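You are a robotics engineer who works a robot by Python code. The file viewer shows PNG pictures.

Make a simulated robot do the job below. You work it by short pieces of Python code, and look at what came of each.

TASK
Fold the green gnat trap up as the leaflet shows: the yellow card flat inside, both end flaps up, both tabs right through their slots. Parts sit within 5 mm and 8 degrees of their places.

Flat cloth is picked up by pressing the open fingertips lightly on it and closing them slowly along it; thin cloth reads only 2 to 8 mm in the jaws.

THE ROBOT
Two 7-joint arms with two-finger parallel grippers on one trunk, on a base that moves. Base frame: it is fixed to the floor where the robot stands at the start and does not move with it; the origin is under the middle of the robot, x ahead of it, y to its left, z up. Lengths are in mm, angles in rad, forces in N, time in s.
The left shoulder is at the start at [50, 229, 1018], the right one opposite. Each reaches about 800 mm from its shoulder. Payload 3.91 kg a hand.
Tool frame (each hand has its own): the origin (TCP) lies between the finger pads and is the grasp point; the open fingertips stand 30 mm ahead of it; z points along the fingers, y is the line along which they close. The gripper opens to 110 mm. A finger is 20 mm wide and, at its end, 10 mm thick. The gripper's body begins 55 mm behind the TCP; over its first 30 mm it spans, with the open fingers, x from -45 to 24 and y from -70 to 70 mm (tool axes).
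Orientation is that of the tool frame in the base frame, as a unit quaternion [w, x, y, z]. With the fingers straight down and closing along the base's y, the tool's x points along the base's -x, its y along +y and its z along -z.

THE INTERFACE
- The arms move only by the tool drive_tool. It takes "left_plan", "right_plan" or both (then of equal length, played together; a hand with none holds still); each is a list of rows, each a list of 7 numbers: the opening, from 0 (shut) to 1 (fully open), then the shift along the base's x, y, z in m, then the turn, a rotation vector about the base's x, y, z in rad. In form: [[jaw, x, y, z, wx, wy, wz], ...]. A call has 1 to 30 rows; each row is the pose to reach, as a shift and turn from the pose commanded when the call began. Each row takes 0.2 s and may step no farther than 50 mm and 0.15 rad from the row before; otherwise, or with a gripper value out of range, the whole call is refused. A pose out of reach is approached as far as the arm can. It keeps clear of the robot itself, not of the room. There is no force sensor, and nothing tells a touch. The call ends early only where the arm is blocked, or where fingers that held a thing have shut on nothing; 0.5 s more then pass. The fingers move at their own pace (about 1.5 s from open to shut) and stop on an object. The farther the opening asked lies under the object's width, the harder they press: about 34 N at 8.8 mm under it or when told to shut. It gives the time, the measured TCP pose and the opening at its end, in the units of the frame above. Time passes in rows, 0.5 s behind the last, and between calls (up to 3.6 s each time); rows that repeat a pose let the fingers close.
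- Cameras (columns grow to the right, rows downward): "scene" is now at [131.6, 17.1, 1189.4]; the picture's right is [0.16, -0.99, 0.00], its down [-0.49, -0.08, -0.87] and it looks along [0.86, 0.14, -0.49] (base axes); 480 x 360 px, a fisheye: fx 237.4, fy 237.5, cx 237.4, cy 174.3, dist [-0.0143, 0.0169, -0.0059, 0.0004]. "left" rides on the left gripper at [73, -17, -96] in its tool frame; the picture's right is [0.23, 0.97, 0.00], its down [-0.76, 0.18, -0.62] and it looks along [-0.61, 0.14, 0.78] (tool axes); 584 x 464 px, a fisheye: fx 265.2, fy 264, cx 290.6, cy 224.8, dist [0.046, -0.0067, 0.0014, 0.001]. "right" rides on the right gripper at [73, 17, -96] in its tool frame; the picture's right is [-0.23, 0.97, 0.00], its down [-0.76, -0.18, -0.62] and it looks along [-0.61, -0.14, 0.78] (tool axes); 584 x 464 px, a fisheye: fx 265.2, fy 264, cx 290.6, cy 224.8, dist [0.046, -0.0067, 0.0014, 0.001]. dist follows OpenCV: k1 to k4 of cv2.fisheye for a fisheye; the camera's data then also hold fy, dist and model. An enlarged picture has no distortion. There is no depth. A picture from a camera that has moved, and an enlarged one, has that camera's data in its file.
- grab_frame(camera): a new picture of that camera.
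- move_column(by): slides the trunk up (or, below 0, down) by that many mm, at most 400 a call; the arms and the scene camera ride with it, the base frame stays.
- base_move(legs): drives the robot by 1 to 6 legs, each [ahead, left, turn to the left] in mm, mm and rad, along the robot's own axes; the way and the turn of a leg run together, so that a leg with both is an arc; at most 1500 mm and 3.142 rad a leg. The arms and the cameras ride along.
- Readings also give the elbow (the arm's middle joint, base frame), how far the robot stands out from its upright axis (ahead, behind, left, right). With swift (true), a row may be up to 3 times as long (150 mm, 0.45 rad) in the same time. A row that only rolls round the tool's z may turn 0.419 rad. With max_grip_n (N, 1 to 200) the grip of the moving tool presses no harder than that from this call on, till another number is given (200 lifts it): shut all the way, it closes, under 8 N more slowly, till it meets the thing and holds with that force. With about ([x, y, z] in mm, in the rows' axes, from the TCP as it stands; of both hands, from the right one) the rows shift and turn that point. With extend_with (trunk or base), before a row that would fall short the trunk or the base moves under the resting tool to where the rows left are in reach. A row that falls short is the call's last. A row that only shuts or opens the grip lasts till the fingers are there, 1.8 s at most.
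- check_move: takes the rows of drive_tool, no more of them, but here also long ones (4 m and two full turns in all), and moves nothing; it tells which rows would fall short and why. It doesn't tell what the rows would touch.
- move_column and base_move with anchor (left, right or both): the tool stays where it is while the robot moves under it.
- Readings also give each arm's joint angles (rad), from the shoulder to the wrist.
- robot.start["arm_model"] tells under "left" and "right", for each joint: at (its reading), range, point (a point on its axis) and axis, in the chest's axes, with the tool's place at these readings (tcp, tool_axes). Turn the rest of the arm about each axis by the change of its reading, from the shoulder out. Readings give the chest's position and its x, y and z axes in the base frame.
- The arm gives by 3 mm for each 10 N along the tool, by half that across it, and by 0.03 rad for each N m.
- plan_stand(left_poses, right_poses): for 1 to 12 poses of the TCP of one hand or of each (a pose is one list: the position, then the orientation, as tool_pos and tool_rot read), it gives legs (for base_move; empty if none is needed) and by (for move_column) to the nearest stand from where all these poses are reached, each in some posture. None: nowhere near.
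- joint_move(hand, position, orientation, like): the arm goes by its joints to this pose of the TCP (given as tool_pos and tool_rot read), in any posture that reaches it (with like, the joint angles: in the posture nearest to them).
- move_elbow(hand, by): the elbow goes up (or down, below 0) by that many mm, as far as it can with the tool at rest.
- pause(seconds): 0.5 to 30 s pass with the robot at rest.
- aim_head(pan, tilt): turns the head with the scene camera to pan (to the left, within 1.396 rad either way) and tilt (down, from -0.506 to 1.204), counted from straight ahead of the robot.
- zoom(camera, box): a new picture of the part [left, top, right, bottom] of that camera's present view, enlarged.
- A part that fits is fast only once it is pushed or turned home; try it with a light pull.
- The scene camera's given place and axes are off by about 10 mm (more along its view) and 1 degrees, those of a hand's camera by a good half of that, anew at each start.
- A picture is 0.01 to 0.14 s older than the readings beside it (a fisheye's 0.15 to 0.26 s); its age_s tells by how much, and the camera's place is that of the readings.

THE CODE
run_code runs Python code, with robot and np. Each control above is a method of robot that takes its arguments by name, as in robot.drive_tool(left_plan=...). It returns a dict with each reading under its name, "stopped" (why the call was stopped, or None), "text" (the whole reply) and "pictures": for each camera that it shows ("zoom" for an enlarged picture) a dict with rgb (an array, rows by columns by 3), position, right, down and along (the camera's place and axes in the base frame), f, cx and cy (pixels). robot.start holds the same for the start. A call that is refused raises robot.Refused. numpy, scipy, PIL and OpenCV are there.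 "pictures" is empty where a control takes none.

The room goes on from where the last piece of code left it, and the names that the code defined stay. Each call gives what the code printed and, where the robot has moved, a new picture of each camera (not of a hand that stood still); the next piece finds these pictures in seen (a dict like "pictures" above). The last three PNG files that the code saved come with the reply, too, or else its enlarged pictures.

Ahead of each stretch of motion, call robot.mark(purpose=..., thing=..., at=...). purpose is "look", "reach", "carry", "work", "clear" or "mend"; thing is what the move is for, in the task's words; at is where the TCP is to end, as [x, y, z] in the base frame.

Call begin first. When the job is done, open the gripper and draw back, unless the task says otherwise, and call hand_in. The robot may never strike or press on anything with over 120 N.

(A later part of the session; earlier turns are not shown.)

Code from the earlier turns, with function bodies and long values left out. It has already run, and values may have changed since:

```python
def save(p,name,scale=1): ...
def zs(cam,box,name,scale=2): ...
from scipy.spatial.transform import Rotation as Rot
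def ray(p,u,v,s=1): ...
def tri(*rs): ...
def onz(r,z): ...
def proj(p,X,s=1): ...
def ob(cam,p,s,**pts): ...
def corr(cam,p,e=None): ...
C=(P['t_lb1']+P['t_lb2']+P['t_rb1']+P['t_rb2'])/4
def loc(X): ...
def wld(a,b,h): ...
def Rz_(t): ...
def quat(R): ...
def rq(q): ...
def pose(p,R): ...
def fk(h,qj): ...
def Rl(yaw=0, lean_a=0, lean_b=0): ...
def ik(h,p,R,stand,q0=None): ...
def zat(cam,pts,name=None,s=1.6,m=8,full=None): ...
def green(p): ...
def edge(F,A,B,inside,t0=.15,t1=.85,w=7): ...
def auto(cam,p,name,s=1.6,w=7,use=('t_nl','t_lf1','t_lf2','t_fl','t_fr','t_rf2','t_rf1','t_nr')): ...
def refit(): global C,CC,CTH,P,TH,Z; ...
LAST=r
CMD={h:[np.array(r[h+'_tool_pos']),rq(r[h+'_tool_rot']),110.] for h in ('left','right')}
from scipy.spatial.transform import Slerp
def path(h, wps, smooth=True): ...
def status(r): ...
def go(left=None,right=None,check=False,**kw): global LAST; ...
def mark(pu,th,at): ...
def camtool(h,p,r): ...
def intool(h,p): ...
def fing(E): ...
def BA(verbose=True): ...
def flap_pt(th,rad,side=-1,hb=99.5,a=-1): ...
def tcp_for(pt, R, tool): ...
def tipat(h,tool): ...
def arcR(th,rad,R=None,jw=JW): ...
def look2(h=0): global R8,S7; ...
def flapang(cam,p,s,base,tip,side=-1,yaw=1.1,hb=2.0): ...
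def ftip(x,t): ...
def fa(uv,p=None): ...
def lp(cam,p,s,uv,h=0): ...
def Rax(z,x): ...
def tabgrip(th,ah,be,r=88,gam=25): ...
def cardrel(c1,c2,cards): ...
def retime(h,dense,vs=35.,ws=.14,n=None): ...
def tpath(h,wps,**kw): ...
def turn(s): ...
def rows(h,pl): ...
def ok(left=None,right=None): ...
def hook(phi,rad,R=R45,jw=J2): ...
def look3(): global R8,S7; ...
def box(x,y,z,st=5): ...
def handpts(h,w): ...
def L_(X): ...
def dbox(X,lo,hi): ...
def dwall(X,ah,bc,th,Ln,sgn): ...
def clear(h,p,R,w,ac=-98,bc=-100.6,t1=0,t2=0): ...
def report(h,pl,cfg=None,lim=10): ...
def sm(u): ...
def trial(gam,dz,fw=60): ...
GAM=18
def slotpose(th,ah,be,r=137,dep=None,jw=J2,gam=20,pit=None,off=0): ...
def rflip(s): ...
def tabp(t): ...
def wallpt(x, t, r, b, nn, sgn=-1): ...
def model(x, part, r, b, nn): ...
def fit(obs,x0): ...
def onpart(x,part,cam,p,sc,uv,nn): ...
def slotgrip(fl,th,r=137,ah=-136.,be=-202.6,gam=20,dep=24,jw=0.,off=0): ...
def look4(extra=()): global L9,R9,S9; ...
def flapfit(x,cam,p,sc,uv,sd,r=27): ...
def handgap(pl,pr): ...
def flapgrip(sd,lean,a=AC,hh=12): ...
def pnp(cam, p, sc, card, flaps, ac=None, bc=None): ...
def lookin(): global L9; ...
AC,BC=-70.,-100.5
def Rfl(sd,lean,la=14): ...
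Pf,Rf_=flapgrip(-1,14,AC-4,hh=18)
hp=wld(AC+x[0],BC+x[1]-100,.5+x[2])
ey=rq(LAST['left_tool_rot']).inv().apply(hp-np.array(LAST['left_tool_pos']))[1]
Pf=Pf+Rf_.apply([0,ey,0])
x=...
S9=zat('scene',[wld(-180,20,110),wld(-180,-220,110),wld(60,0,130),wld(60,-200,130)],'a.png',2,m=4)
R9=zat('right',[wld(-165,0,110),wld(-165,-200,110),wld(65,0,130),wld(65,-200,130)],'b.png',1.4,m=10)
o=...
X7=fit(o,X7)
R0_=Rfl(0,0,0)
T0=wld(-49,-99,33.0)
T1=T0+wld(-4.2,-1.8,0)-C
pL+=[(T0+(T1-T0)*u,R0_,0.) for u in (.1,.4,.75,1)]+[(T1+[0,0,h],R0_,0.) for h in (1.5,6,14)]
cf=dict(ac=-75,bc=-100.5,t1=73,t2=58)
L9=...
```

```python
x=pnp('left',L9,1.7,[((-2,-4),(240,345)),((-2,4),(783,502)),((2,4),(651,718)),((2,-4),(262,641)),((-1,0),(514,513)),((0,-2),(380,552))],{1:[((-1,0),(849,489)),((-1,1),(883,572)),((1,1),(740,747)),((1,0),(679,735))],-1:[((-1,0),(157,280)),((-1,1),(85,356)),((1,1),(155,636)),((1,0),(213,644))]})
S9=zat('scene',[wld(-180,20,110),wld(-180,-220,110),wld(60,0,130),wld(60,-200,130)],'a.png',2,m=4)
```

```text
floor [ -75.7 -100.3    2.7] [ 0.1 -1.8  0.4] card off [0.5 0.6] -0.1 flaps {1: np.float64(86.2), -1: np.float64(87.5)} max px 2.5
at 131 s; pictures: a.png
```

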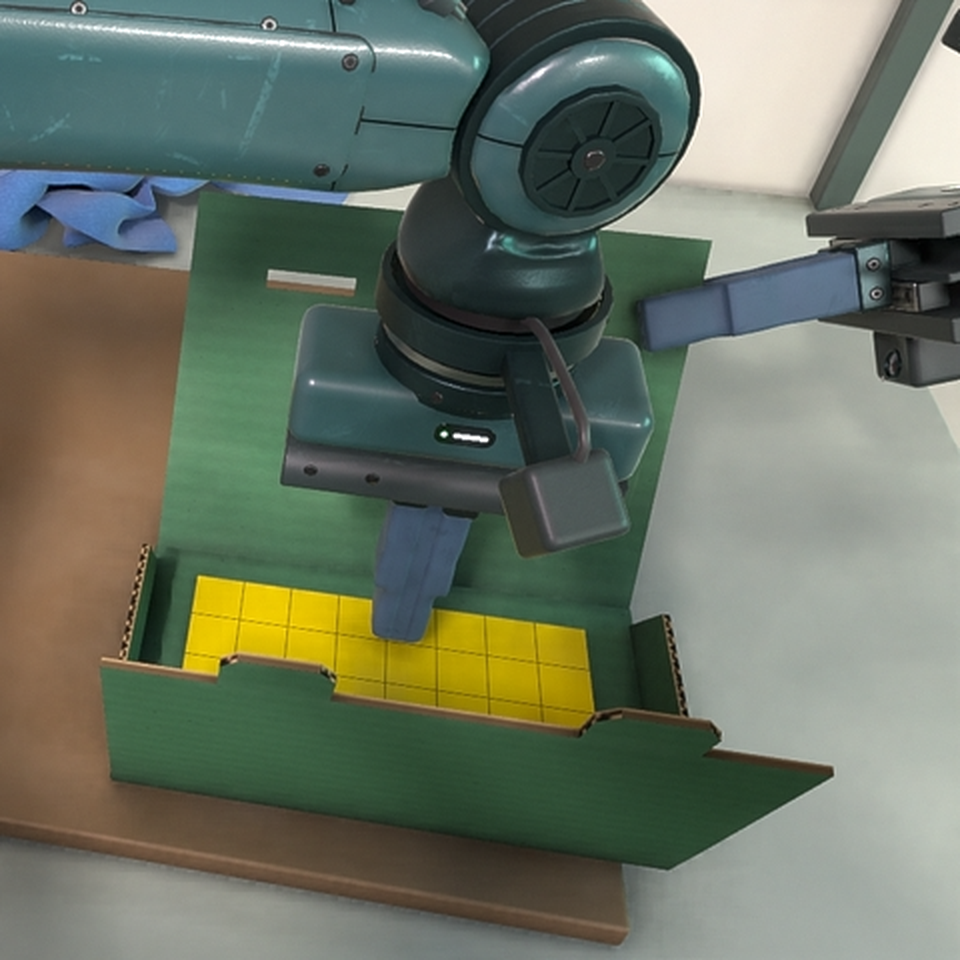

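```python
o=[('scene',S9,2,a,uv) for a,uv in [(('tab',0,100,-1.5),(111,779)),(('tab',0,-100,-1.5),(670,869)),(('tab',116,100,1.5),(100,657)),(('tab',116,-100,1.5),(833,767)),(('slot',152,-100,1.5),(711,240)),(('slot',152,100,1.5),(200,193)),(('slot',123.6,68,1.5),(268,269)),(('slot',0,-100,1.5),(629,607))]]
X7=fit(o,X7)
AH1=-135.5;BL=-.8;RG=87.
Pg,Rg=tabgrip(72,AH1,BL,RG,GAM);zg=Rg.apply([0,0,1]);p0=CMD['left'][0];sl=Slerp([0,1],Rot.concatenate([CMD['left'][1],Rg]))
pL=tpath('left',[(3,p0+wld(0,20,26)-C,sl(.02),8),(6,wld(-70,10,92),sl(.3),20),(6,wld(-125,52,100),sl(.72),26),(4,Pg-48*zg,Rg,26)],vs=22)
cf=dict(ac=-75.5,bc=-100.5,t1=72,t2=59);report('left',pL,[cf]*len(pL),lim=16)
if ok(pL+[(Pg,Rg,20.)]):
    mark('reach','wall with the tabs',Pg);r=go(pL)
```

```text
hinge [-134.783 -101.024] yaw,t1,floor,t2 [ 0.657 71.76   1.729 58.973] lift 0.2 [ 0.4 -0.  -0.4 -0.2  0.5  0.4 -0.  -0.2 -0.2 -0.2 -0.1 -1.1  0.1  0.
 -0.2  1.4  0.1]
18 every row is in reach
left at [-166.1   43.1   96.5] err [ 0.9 -1.8 -0.9] rot err [-0.001 -0.001  0.   ] jaw 24.9 elbow [-350.4  472.9  185.7] q [1.096, 1.265, -1.374, 2.302, 2.379, -0.459, 1.642]
right at [  50.1 -205.1  114. ] err [0.1 2.  0.8] rot err [0.002 0.003 0.004] jaw 2.5 elbow [-205.  -452.9  217.1] q [1.515, 0.663, -1.707, 0.969, -0.216, 1.419, -1.145]
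t 134.7 stopped None chest [187.7, -157.5, 1096.6]
at 135 s; pictures: scene, left
```

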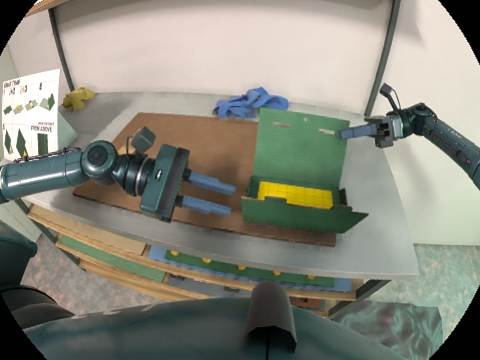

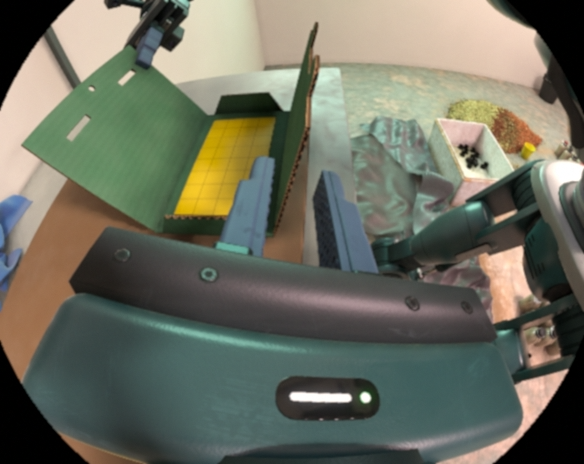

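```python
r=go(path('left',[(4,Pg,Rg,18)])+[(Pg,Rg,0.)])
def tabp(t,jw=0.): return (*tabgrip(t,AH1,BL,RG,GAM),jw)
n=15;us=np.arange(1,n+1)/n
pL=[tabp(72+51*sm(u/.75)) for u in us]
pR=[slotgrip(0,60+42*sm((u-.3)/.7),r=128-2.2*sm((u-.3)/.7),ah=-135.,be=-201.5) for u in us]
print('hands apart',handgap(pL[-1],pR[-1]))
def look5():
    global S9,L9,R9
    S9=zat('scene',[wld(-140,10,0),wld(-140,-210,0),wld(-60,10,150),wld(-60,-215,150)],'a.png',2,m=4)
    L9=zat('left',[wld(-70,0,100),wld(-45,0,125),wld(-70,-200,100),wld(-45,-200,145),wld(-16,-200,0)],'b.png',1.5,m=15)
    R9=zat('right',[wld(-70,-200,100),wld(-45,-200,145),wld(-70,0,100),wld(-45,0,145)],'c.png',1.5,m=25)
if ok(pL,pR):
    mark('work','wall with the tabs',pL[-1][0]);r=go(pL,pR);look5()
```

```text
left at [-161.    -1.8   81.7] err [ 1.4 -1.  -1.6] rot err [-0.003  0.002  0.003] jaw 2.1 elbow [-302.4  449.   177. ] q [1.208, 1.1, -1.548, 2.278, 2.19, -0.311, 1.819]
right at [  50.3 -205.2  114.1] err [0.3 1.9 0.9] rot err [0.004 0.004 0.004] jaw 2.5 elbow [-205.4 -452.9  217. ] q [1.513, 0.663, -1.707, 0.969, -0.216, 1.417, -1.147]
t 136.6 stopped None chest [188.3, -158.3, 1098.3]
hands apart 153.5
15 every row is in reach
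left at [-89.1  -1.2  73.6] err [-1.  -0.4  0.1] rot err [-0.001 -0.003 -0.001] jaw 2.1 elbow [-255.1  405.5  146.7] q [1.133, 0.862, -1.356, 1.785, 2.543, -0.845, 2.323]
right at [ -42.3 -206.4  126.7] err [-0.7  0.8  1.1] rot err [ 0.003 -0.004 -0.001] jaw 2.5 elbow [-308.6 -545.4  219. ] q [1.461, 1.112, -1.574, 1.747, -0.429, 0.878, -1.632]
t 140.0 stopped None chest [188.2, -158.3, 1098.0]
at 140 s; pictures: scene, right, left, a.png, b.png, c.png
```

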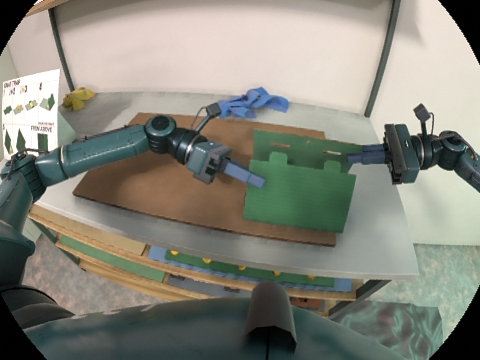

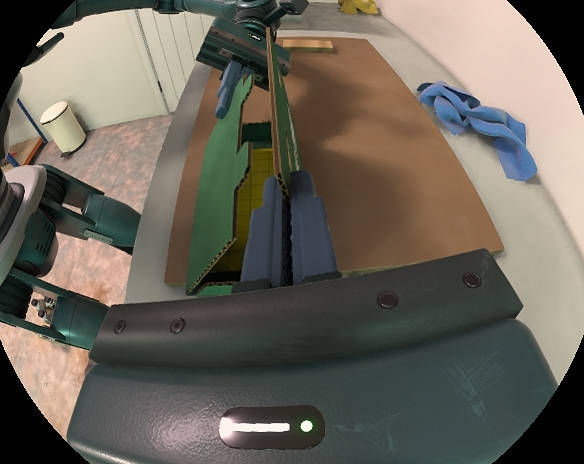

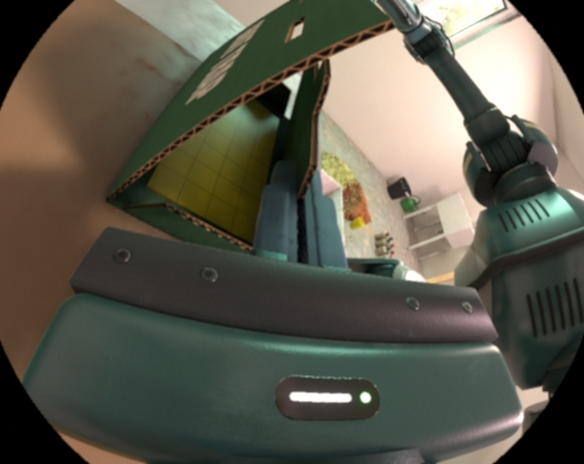

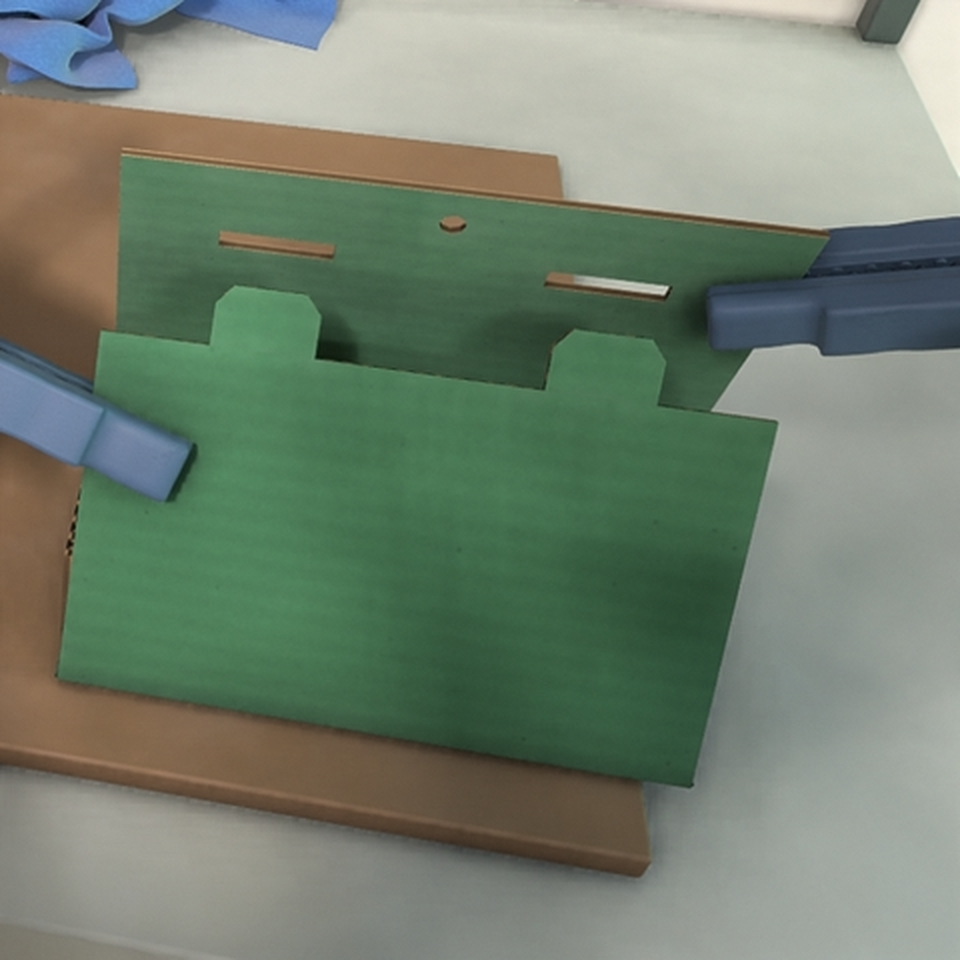

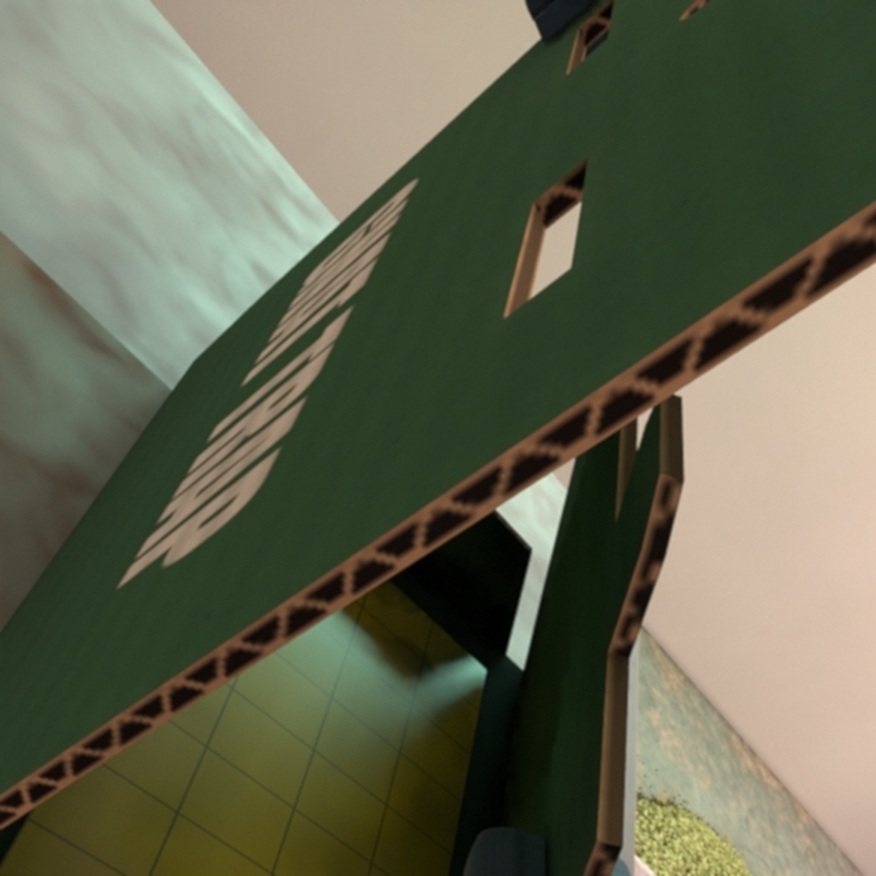

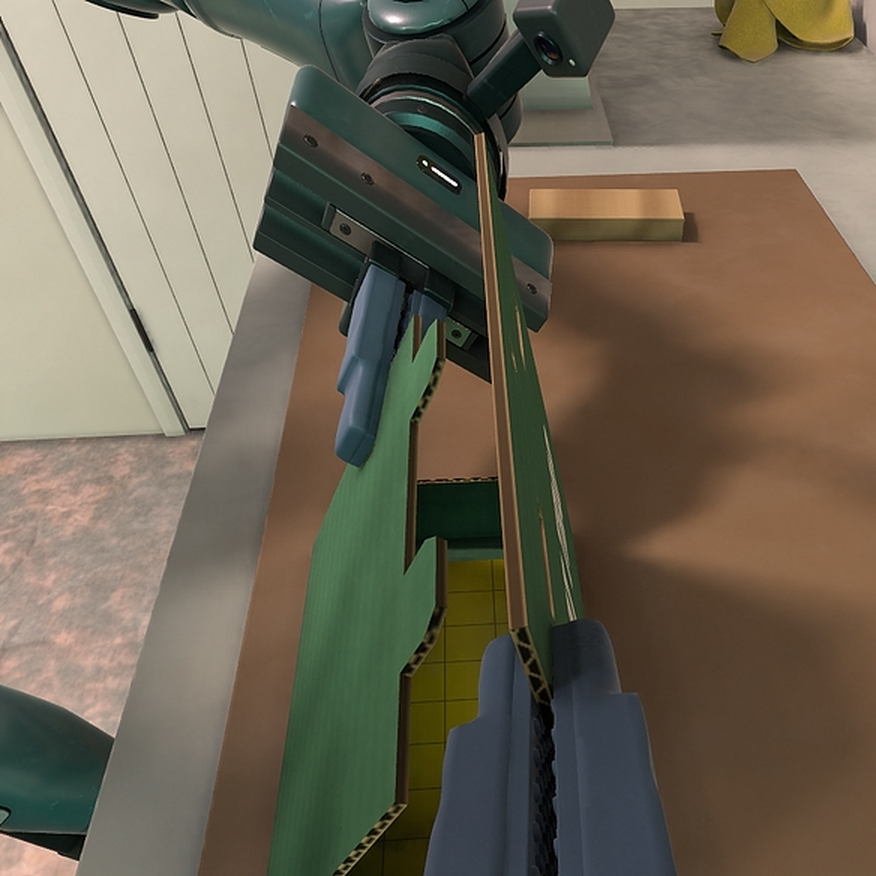

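```python
def obs5(sc,lf=(),rt=()):
    keys=[('tab',0,100,-1.5),('tab',0,-100,-1.5),('tab',116,100,-1.5),('tab',116,-100,-1.5),('slot',152,100,1.5),('slot',152,-100,1.5)]
    return [('scene',S9,2,a,uv) for a,uv in zip(keys,sc) if uv]+[('left',L9,1.5,a,uv) for a,uv in lf]+[('right',R9,1.5,a,uv) for a,uv in rt]
def tiprel(x):
    o=model(x,'slot',0,0,0);er=model(x,'slot',1,0,0)-o;n=model(x,'slot',0,0,1)-o;t=model(x,'tab',135.3,0,0)-o;e=model(x,'tab',116,0,1.5)-o
    print('tab tip: radius from slot crease',np.linalg.norm(t).round(1),'r',(t@er).round(1),'n',(t@n).round(1),'| wall edge gap',(e@n-1.5).round(1))
X7=fit(obs5([(57,677),(693,785),(101,331),(778,423),(121,156),(829,238)],[],[(('slot',152,100,1.5),(473,133)),(('slot',152,-100,1.5),(510,631)),(('tab',116,-100,-1.5),(396,803)),(('tab',135.3,-61,-1.5),(436,604))])+[('left',seen['left'],1,('slot',0,100,-1.5),(106,199))],X7);tiprel(X7)
def slotp(t,r=139.,jw=13.): return slotgrip(0,t,r=r,ah=-135.,be=-201.5,jw=jw,off=(jw-3)/2 if jw else 0)
a=slotp(102,125.8);mark('work','wall with the slots',slotp(107)[0])
pl=[(CMD['right'][0]*.6+a[0]*.4,a[1],13.),a]+[slotp(t,r_) for t,r_ in ((102.3,128),(103,132),(104,136),(105,138.5),(106,139))]
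r=go(right=pl);look5()
```

```text
hinge [-134.803  -99.036] yaw,t1,floor,t2 [  0.025 123.136  -1.072 101.696] lift 1.8 [ 0.2  0.5  0.1  0.4 -0.2  0.3  0.  -0.2 -0.2 -0.3 -0.  -0.3 -0.3  0.1
 -0.   0.2 -0.2  0.3  0.1  0.3 -1.2  0.1  1.3]
tab tip: radius from slot crease 124.4 r 122.5 n 21.6 | wall edge gap 32.7
left at [-89.   -0.9  73.3] err [-0.9 -0.1 -0.2] rot err [ 0.001 -0.005 -0.001] jaw 2.1 elbow [-255.1  405.5  146.7] q [1.136, 0.864, -1.358, 1.785, 2.541, -0.846, 2.323]
right at [ -58.3 -206.7  134.4] err [ 0.4  0.5 -0.4] rot err [0.002 0.001 0.002] jaw 13.4 elbow [-323.3 -554.7  222.4] q [1.461, 1.171, -1.557, 1.843, -0.452, 0.834, -1.653]
t 141.8 stopped None chest [188.3, -158.2, 1098.0]
at 142 s; pictures: scene, right, a.png, b.png, c.png
```

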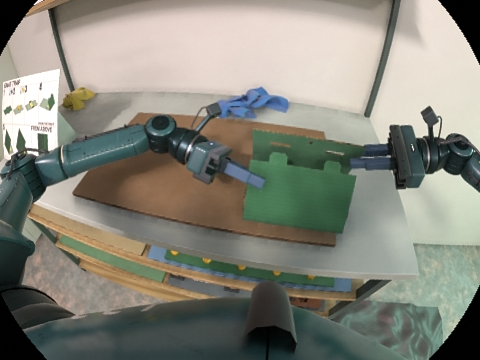

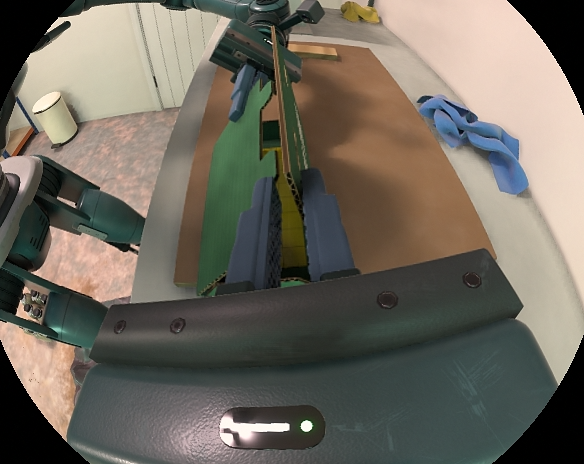

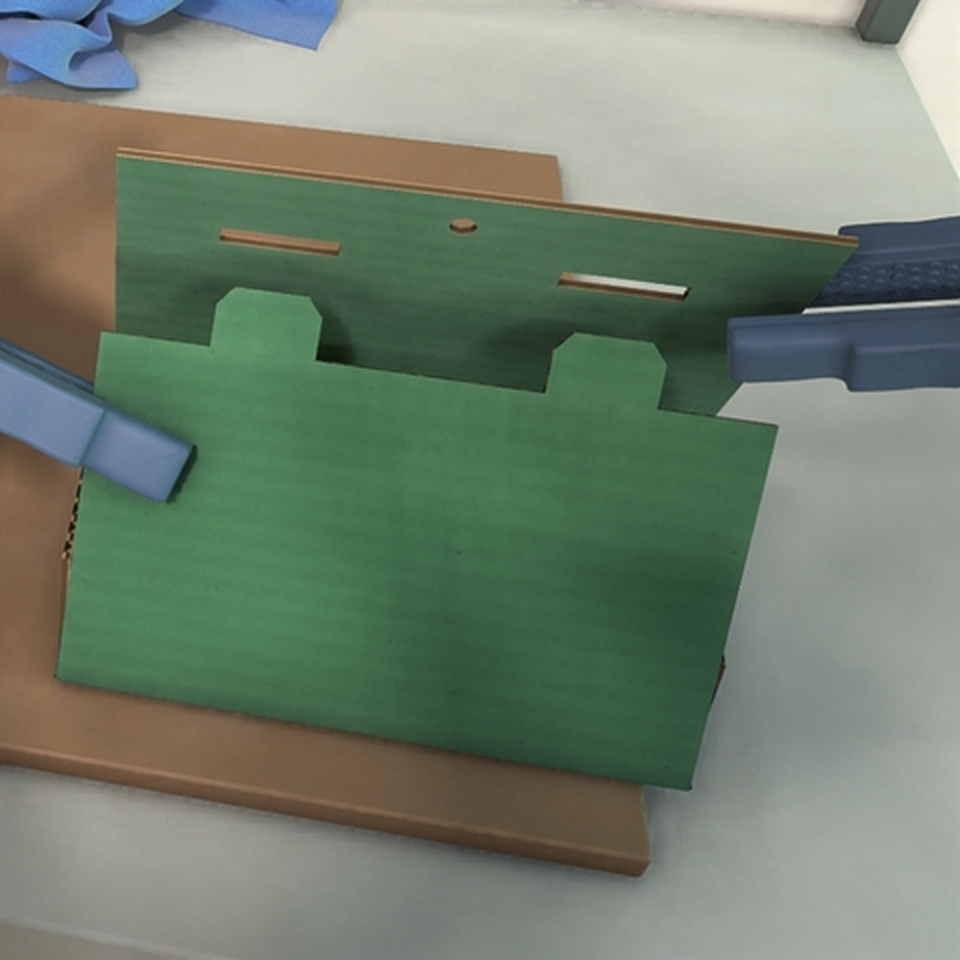

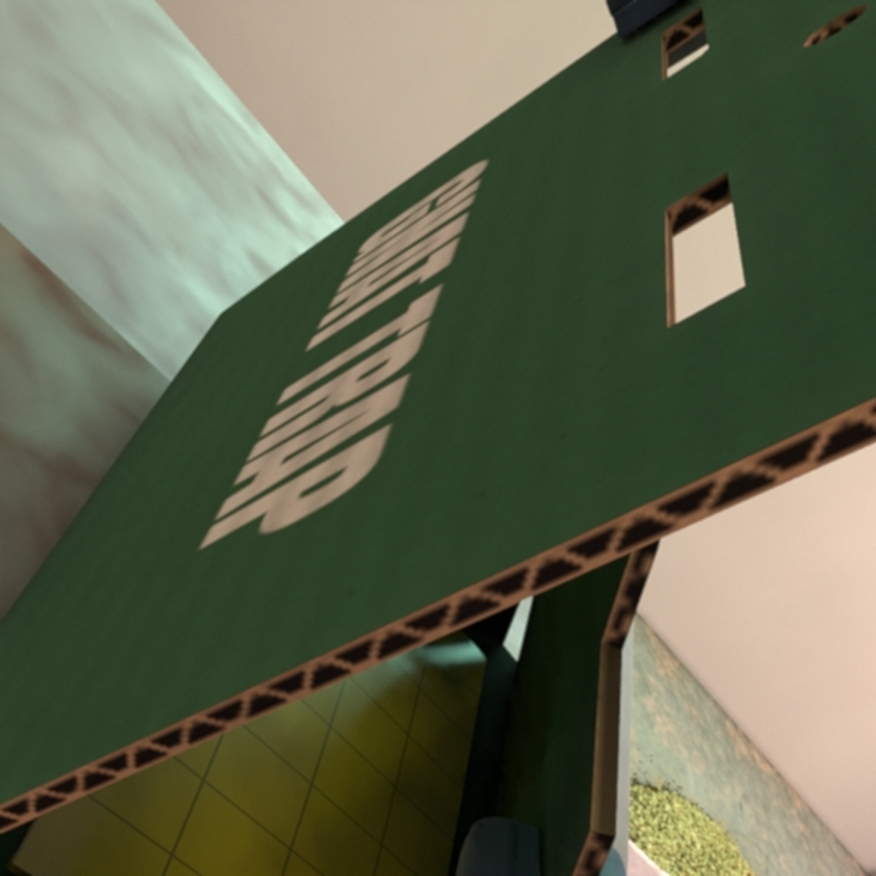

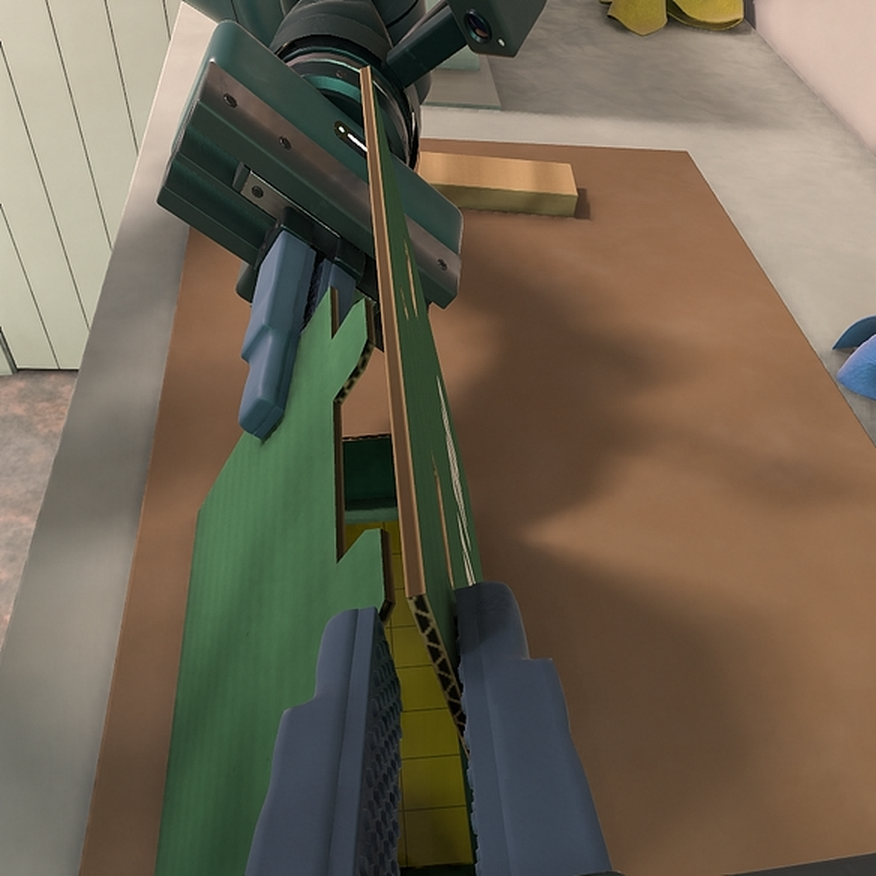

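```python
X7=fit(obs5([(55,677),(690,789),(101,333),(778,427),(118,156),(857,246)],[(('slot',0,-100,-1.5),(220,315))],[(('slot',152,100,1.5),(360,68)),(('slot',152,-100,1.5),(408,599)),(('tab',135.3,-61,-1.5),(384,599))]),X7);tiprel(X7)
def infr(x,X):
    o=model(x,'slot',0,0,0);M=np.array([model(x,'slot',*e)-o for e in np.eye(3)]);return (M@(X-o)).round(1)
print('TCP',infr(X7,np.array(LAST['right_tool_pos'])),'tip corner',infr(X7,np.array(LAST['right_tool_pos'])+rq(LAST['right_tool_rot']).apply([-10,-6.5,31])))
```

```text
hinge [-134.646  -98.321] yaw,t1,floor,t2 [ -0.218 122.111   6.201 107.878] lift 0.9 [ 0.2  0.5  0.  -0.2 -0.8  0.3  0.1  0.  -1.5  0.3 -0.1 -0.3  1.6 -1.2
  0.5  1.2  0.1  0.1  0.1  0.2  0.6]
tab tip: radius from slot crease 112.1 r 111.3 n 13.9 | wall edge gap 26.2
TCP [ 127.4 -108.1    3.6] tip corner [107.8 -82.3  10.9]
at 142 s; pictures: none, as the robot has not moved
```

```python
pl=[slotp(106-.25*i,139,13+6.5*i) for i in range(1,6)]+[slotp(t,r_,45.5) for t,r_ in ((105,137),(105.3,133),(105.8,129),(106.3,126.5),(106.8,125.8))]
report('right',pl[-1:]+[slotp(121,125.8,45.5)],[dict(ac=-75,bc=-100.5,t1=123,t2=107),dict(ac=-75,bc=-100.5,t1=120,t2=121)],lim=20)
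if ok(right=pl):
    mark('mend','wall with the slots',pl[-1][0]);r=go(right=pl);look5()
```

```text
0 [ -72.3 -207.1  116.8] [('f+', 'tab', 15.9), ('f+', 'slot', 0.4), ('f-', 'tab', 8.6)]
1 [ -99.1 -207.1   99.1] [('f+', 'tab', 2.2), ('f+', 'slot', -0.0), ('f-', 'tab', 10.2)]
10 every row is in reach
left at [-88.9  -0.9  73.4] err [-0.8 -0.1 -0.1] rot err [ 0.    -0.005  0.001] jaw 2.1 elbow [-255.1  405.5  146.7] q [1.134, 0.864, -1.356, 1.785, 2.541, -0.843, 2.325]
right at [ -71.8 -205.4  117.2] err [0.5 1.7 0.4] rot err [-0.002 -0.002 -0.001] jaw 46.3 elbow [-333.6 -558.2  216.3] q [1.41, 1.204, -1.557, 1.894, -0.463, 0.791, -1.702]
t 144.2 stopped None chest [188.2, -158.3, 1098.0]
at 144 s; pictures: scene, right, a.png, b.png, c.png
```

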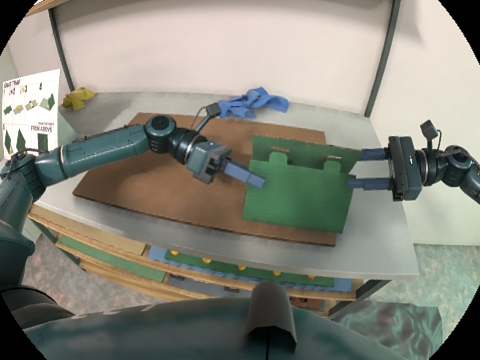

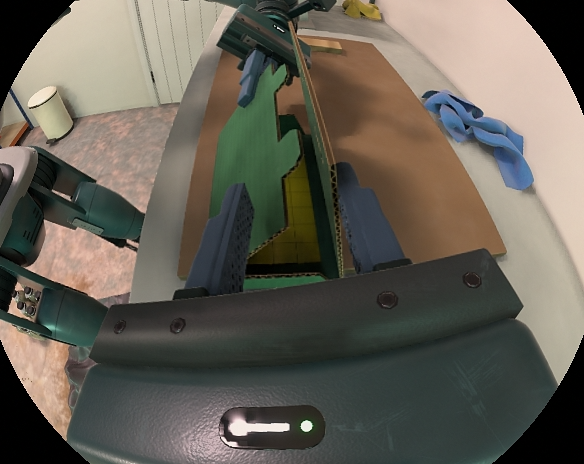

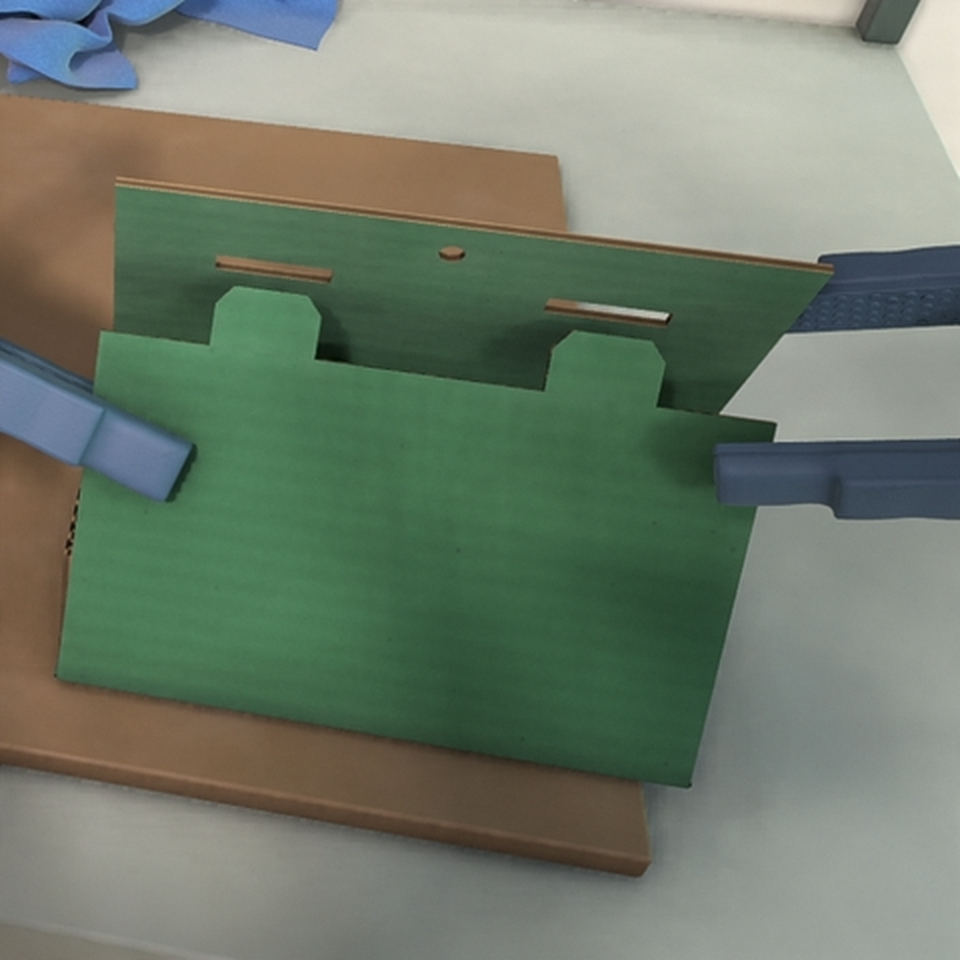

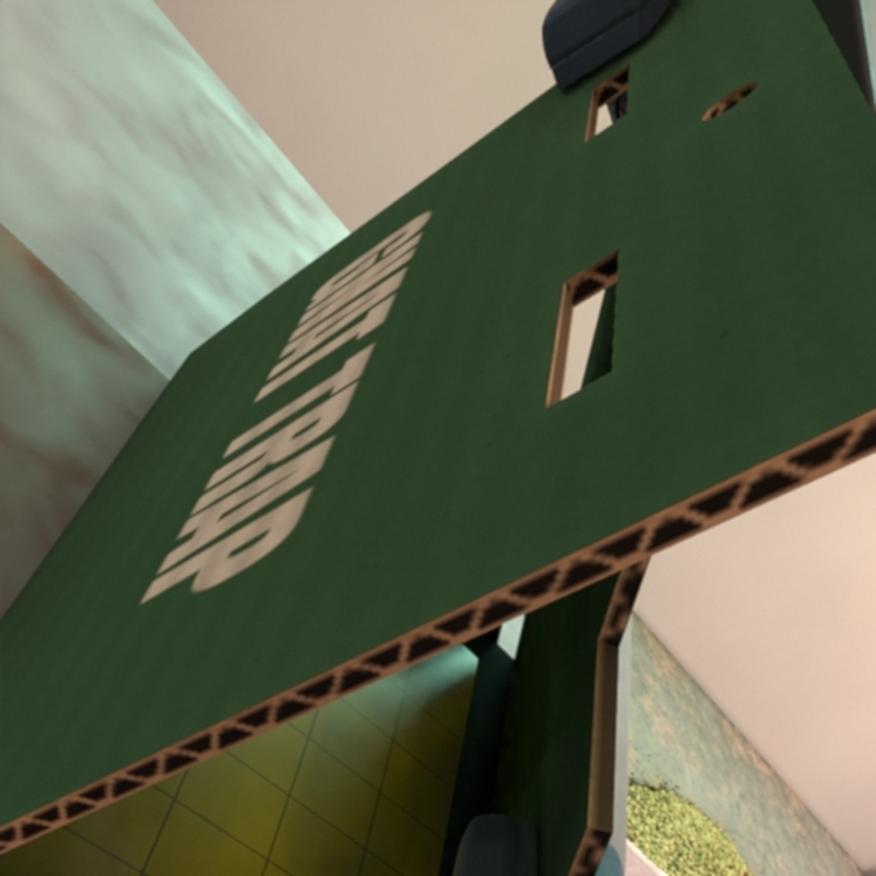

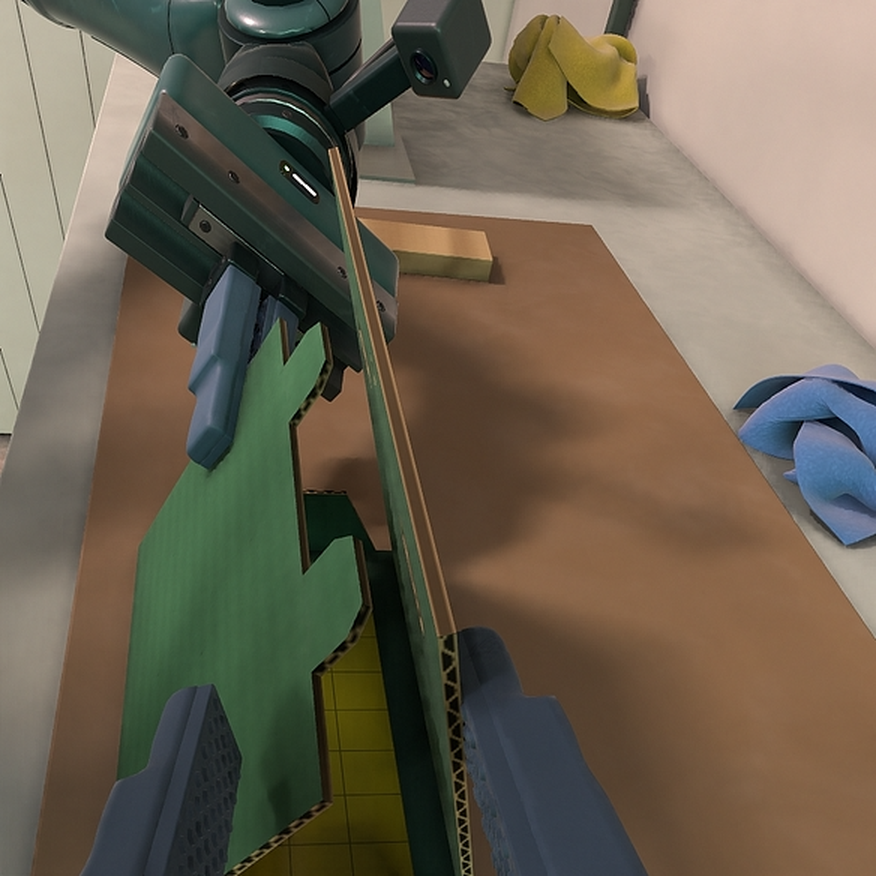

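```python
X7=fit(obs5([(56,677),(691,786),(101,331),(777,424),(116,186),(832,273)],[(('slot',0,-100,-1.5),(191,352))],[(('slot',152,100,1.5),(328,150)),(('slot',152,-100,1.5),(438,638)),(('tab',135.3,-61,-1.5),(361,607)),(('tab',116,-100,-1.5),(322,801))]),X7);tiprel(X7)
print('slot corners',[onpart(X7,'slot','scene',S9,2,uv,1.5) for uv in [(217,256),(215,267),(672,313),(666,326)]],[onpart(X7,'slot','left',L9,1.5,uv,-1.5) for uv in [(546,407),(611,372),(619,251),(563,286)]])
t=model(X7,'tab',135.3,0,0)-model(X7,'slot',0,0,0);dth=(np.linalg.norm(t)-119.8)/1.95;print(dth);assert abs(dth)<3.5
T1C=123+dth
def slotq(t): return slotp(t,125.8,45.5)
mark('work','tabs and slots',slotq(110.3)[0])
r=go([tabp(123+dth*u) for u in (.3,.7,1,1)],[slotq(t) for t in (107.5,108.7,109.8,110.3)]);look5()
Z1=zat('scene',[wld(-60,-25,112),wld(-60,-175,112)],'a.png',2,m=4)
```

```text
hinge [-133.643  -98.677] yaw,t1,floor,t2 [ -0.213 122.355  -0.538 106.766] lift 0.6 [ 0.4 -0.1 -0.3  0.  -0.3  0.5  0.2  0.4 -0.6  0.3  0.2  0.5  0.  -0.
  0.4 -0.4  0.2  0.4  0.4 -0.7  0.1  0.5  0.4]
tab tip: radius from slot crease 124.8 r 124.2 n 12.3 | wall edge gap 24.4
slot corners [array([124.1,  67.6]), array([118.1,  67.8]), array([124.5, -67.2]), array([117.5, -67.9])] [array([116.1,  65.3]), array([123.5,  65.6]), array([123.4,  29.8]), array([115.8,  30. ])]
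2.5885193128448676
left at [-84.9   0.5  70.8] err [ 0.   1.3 -0.5] rot err [-0.003 -0.001 -0.   ] jaw 2.1 elbow [-252.5  402.4  146.1] q [1.131, 0.85, -1.358, 1.754, 2.564, -0.871, 2.342]
right at [ -80.  -206.5  113.8] err [-0.7  0.6  0.7] rot err [-0.001  0.001 -0.002] jaw 46.3 elbow [-343.6 -561.2  212.4] q [1.382, 1.232, -1.545, 1.936, -0.464, 0.754, -1.766]
t 145.4 stopped None chest [188.3, -158.3, 1098.0]
at 145 s; pictures: scene, right, b.png, c.png, a.png
```

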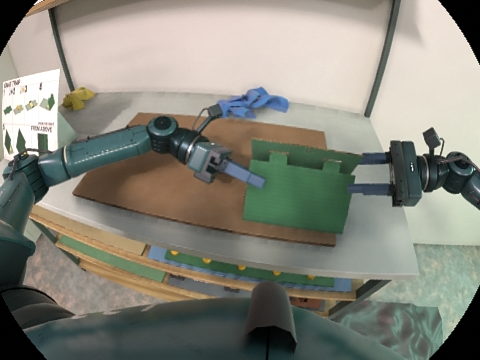

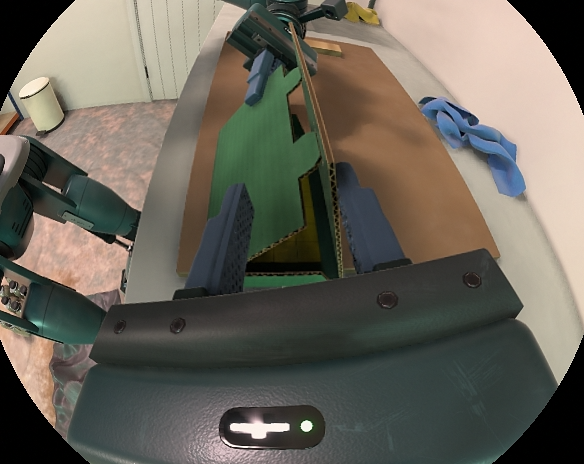

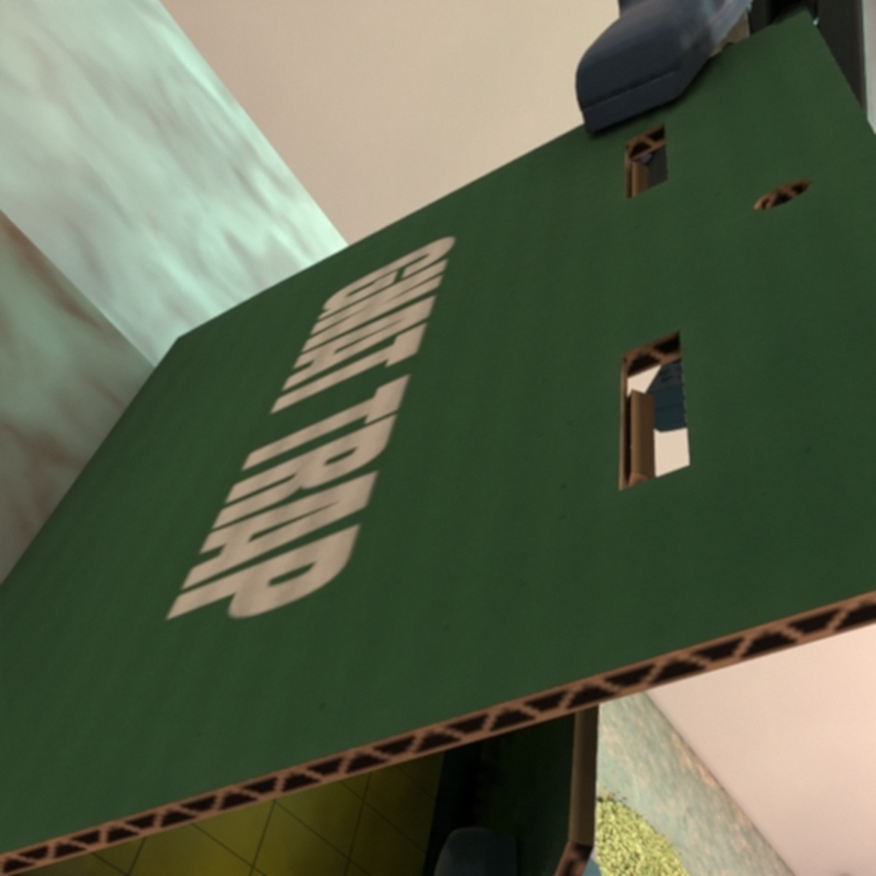

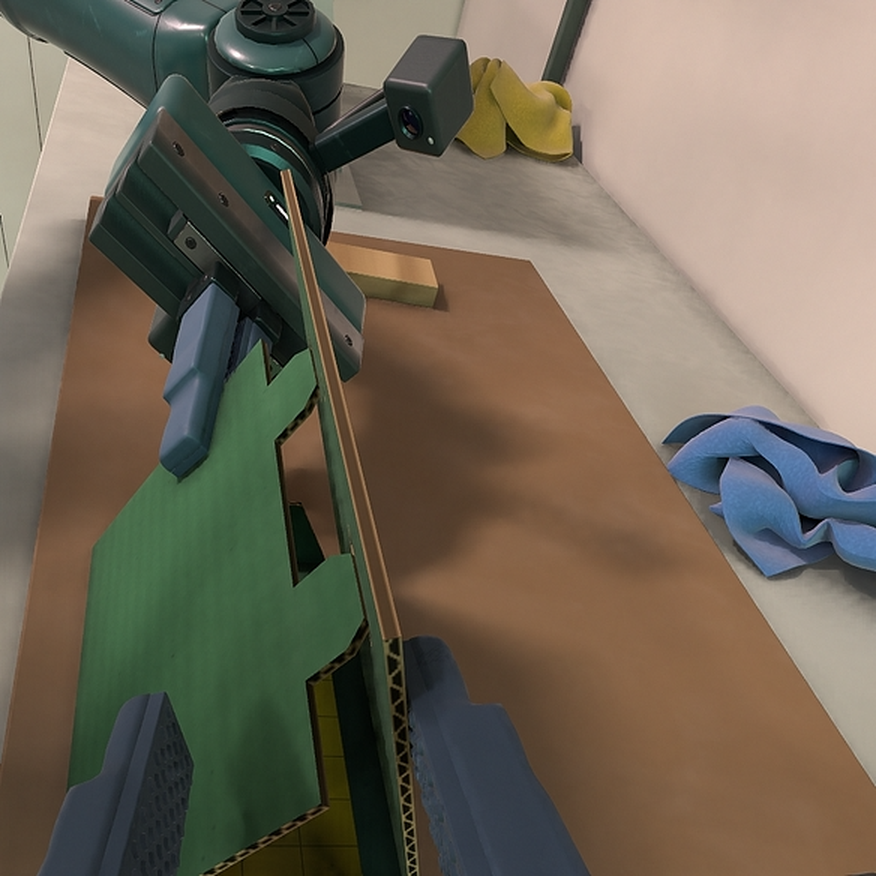

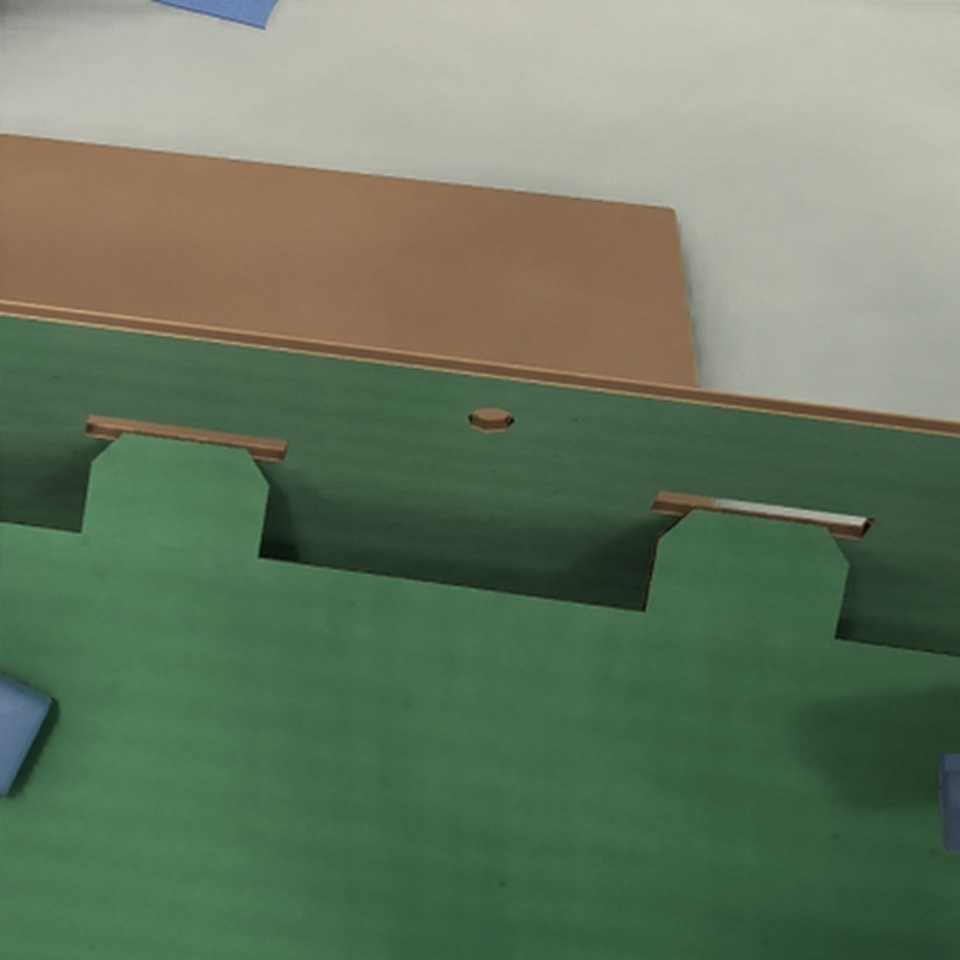

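```python
def ang(s,r2=120.15): return 180-np.degrees(np.arccos((120**2+s*s-r2*r2)/(240*s))),180-np.degrees(np.arccos((120**2+r2*r2-s*s)/(240*r2)))
ss=(136.5,135,133.5,132,130.5,129,127.5)
print([np.round(ang(s),1) for s in ss])
mark('work','tabs and slots',slotq(121)[0])
r=go([tabp(min(125.1,ang(s)[0]+.8)) for s in ss],[slotq(ang(s)[1]) for s in ss]);look5()
Z1=zat('scene',[wld(-60,-25,112),wld(-60,-175,112)],'a.png',1.5,m=4)
```

```text
[array([124.6, 110.7]), array([124.2, 111.6]), array([123.7, 112.5]), array([123.3, 113.3]), array([122.9, 114.2]), array([122.4, 115. ]), array([122. , 115.9])]
left at [-88.7  -2.   74.1] err [-0.3 -1.2  0.4] rot err [-0.     0.001 -0.   ] jaw 2.1 elbow [-253.9  402.8  145.2] q [1.129, 0.86, -1.353, 1.784, 2.538, -0.843, 2.325]
right at [ -91.1 -207.7  105.7] err [-1.2 -0.5 -0.6] rot err [ 0.002  0.001 -0.003] jaw 46.3 elbow [-356.9 -567.3  210.8] q [1.363, 1.272, -1.566, 1.99, -0.44, 0.693, -1.906]
t 147.3 stopped None chest [188.2, -158.3, 1098.5]
at 147 s; pictures: scene, right, b.png, c.png, a.png
```

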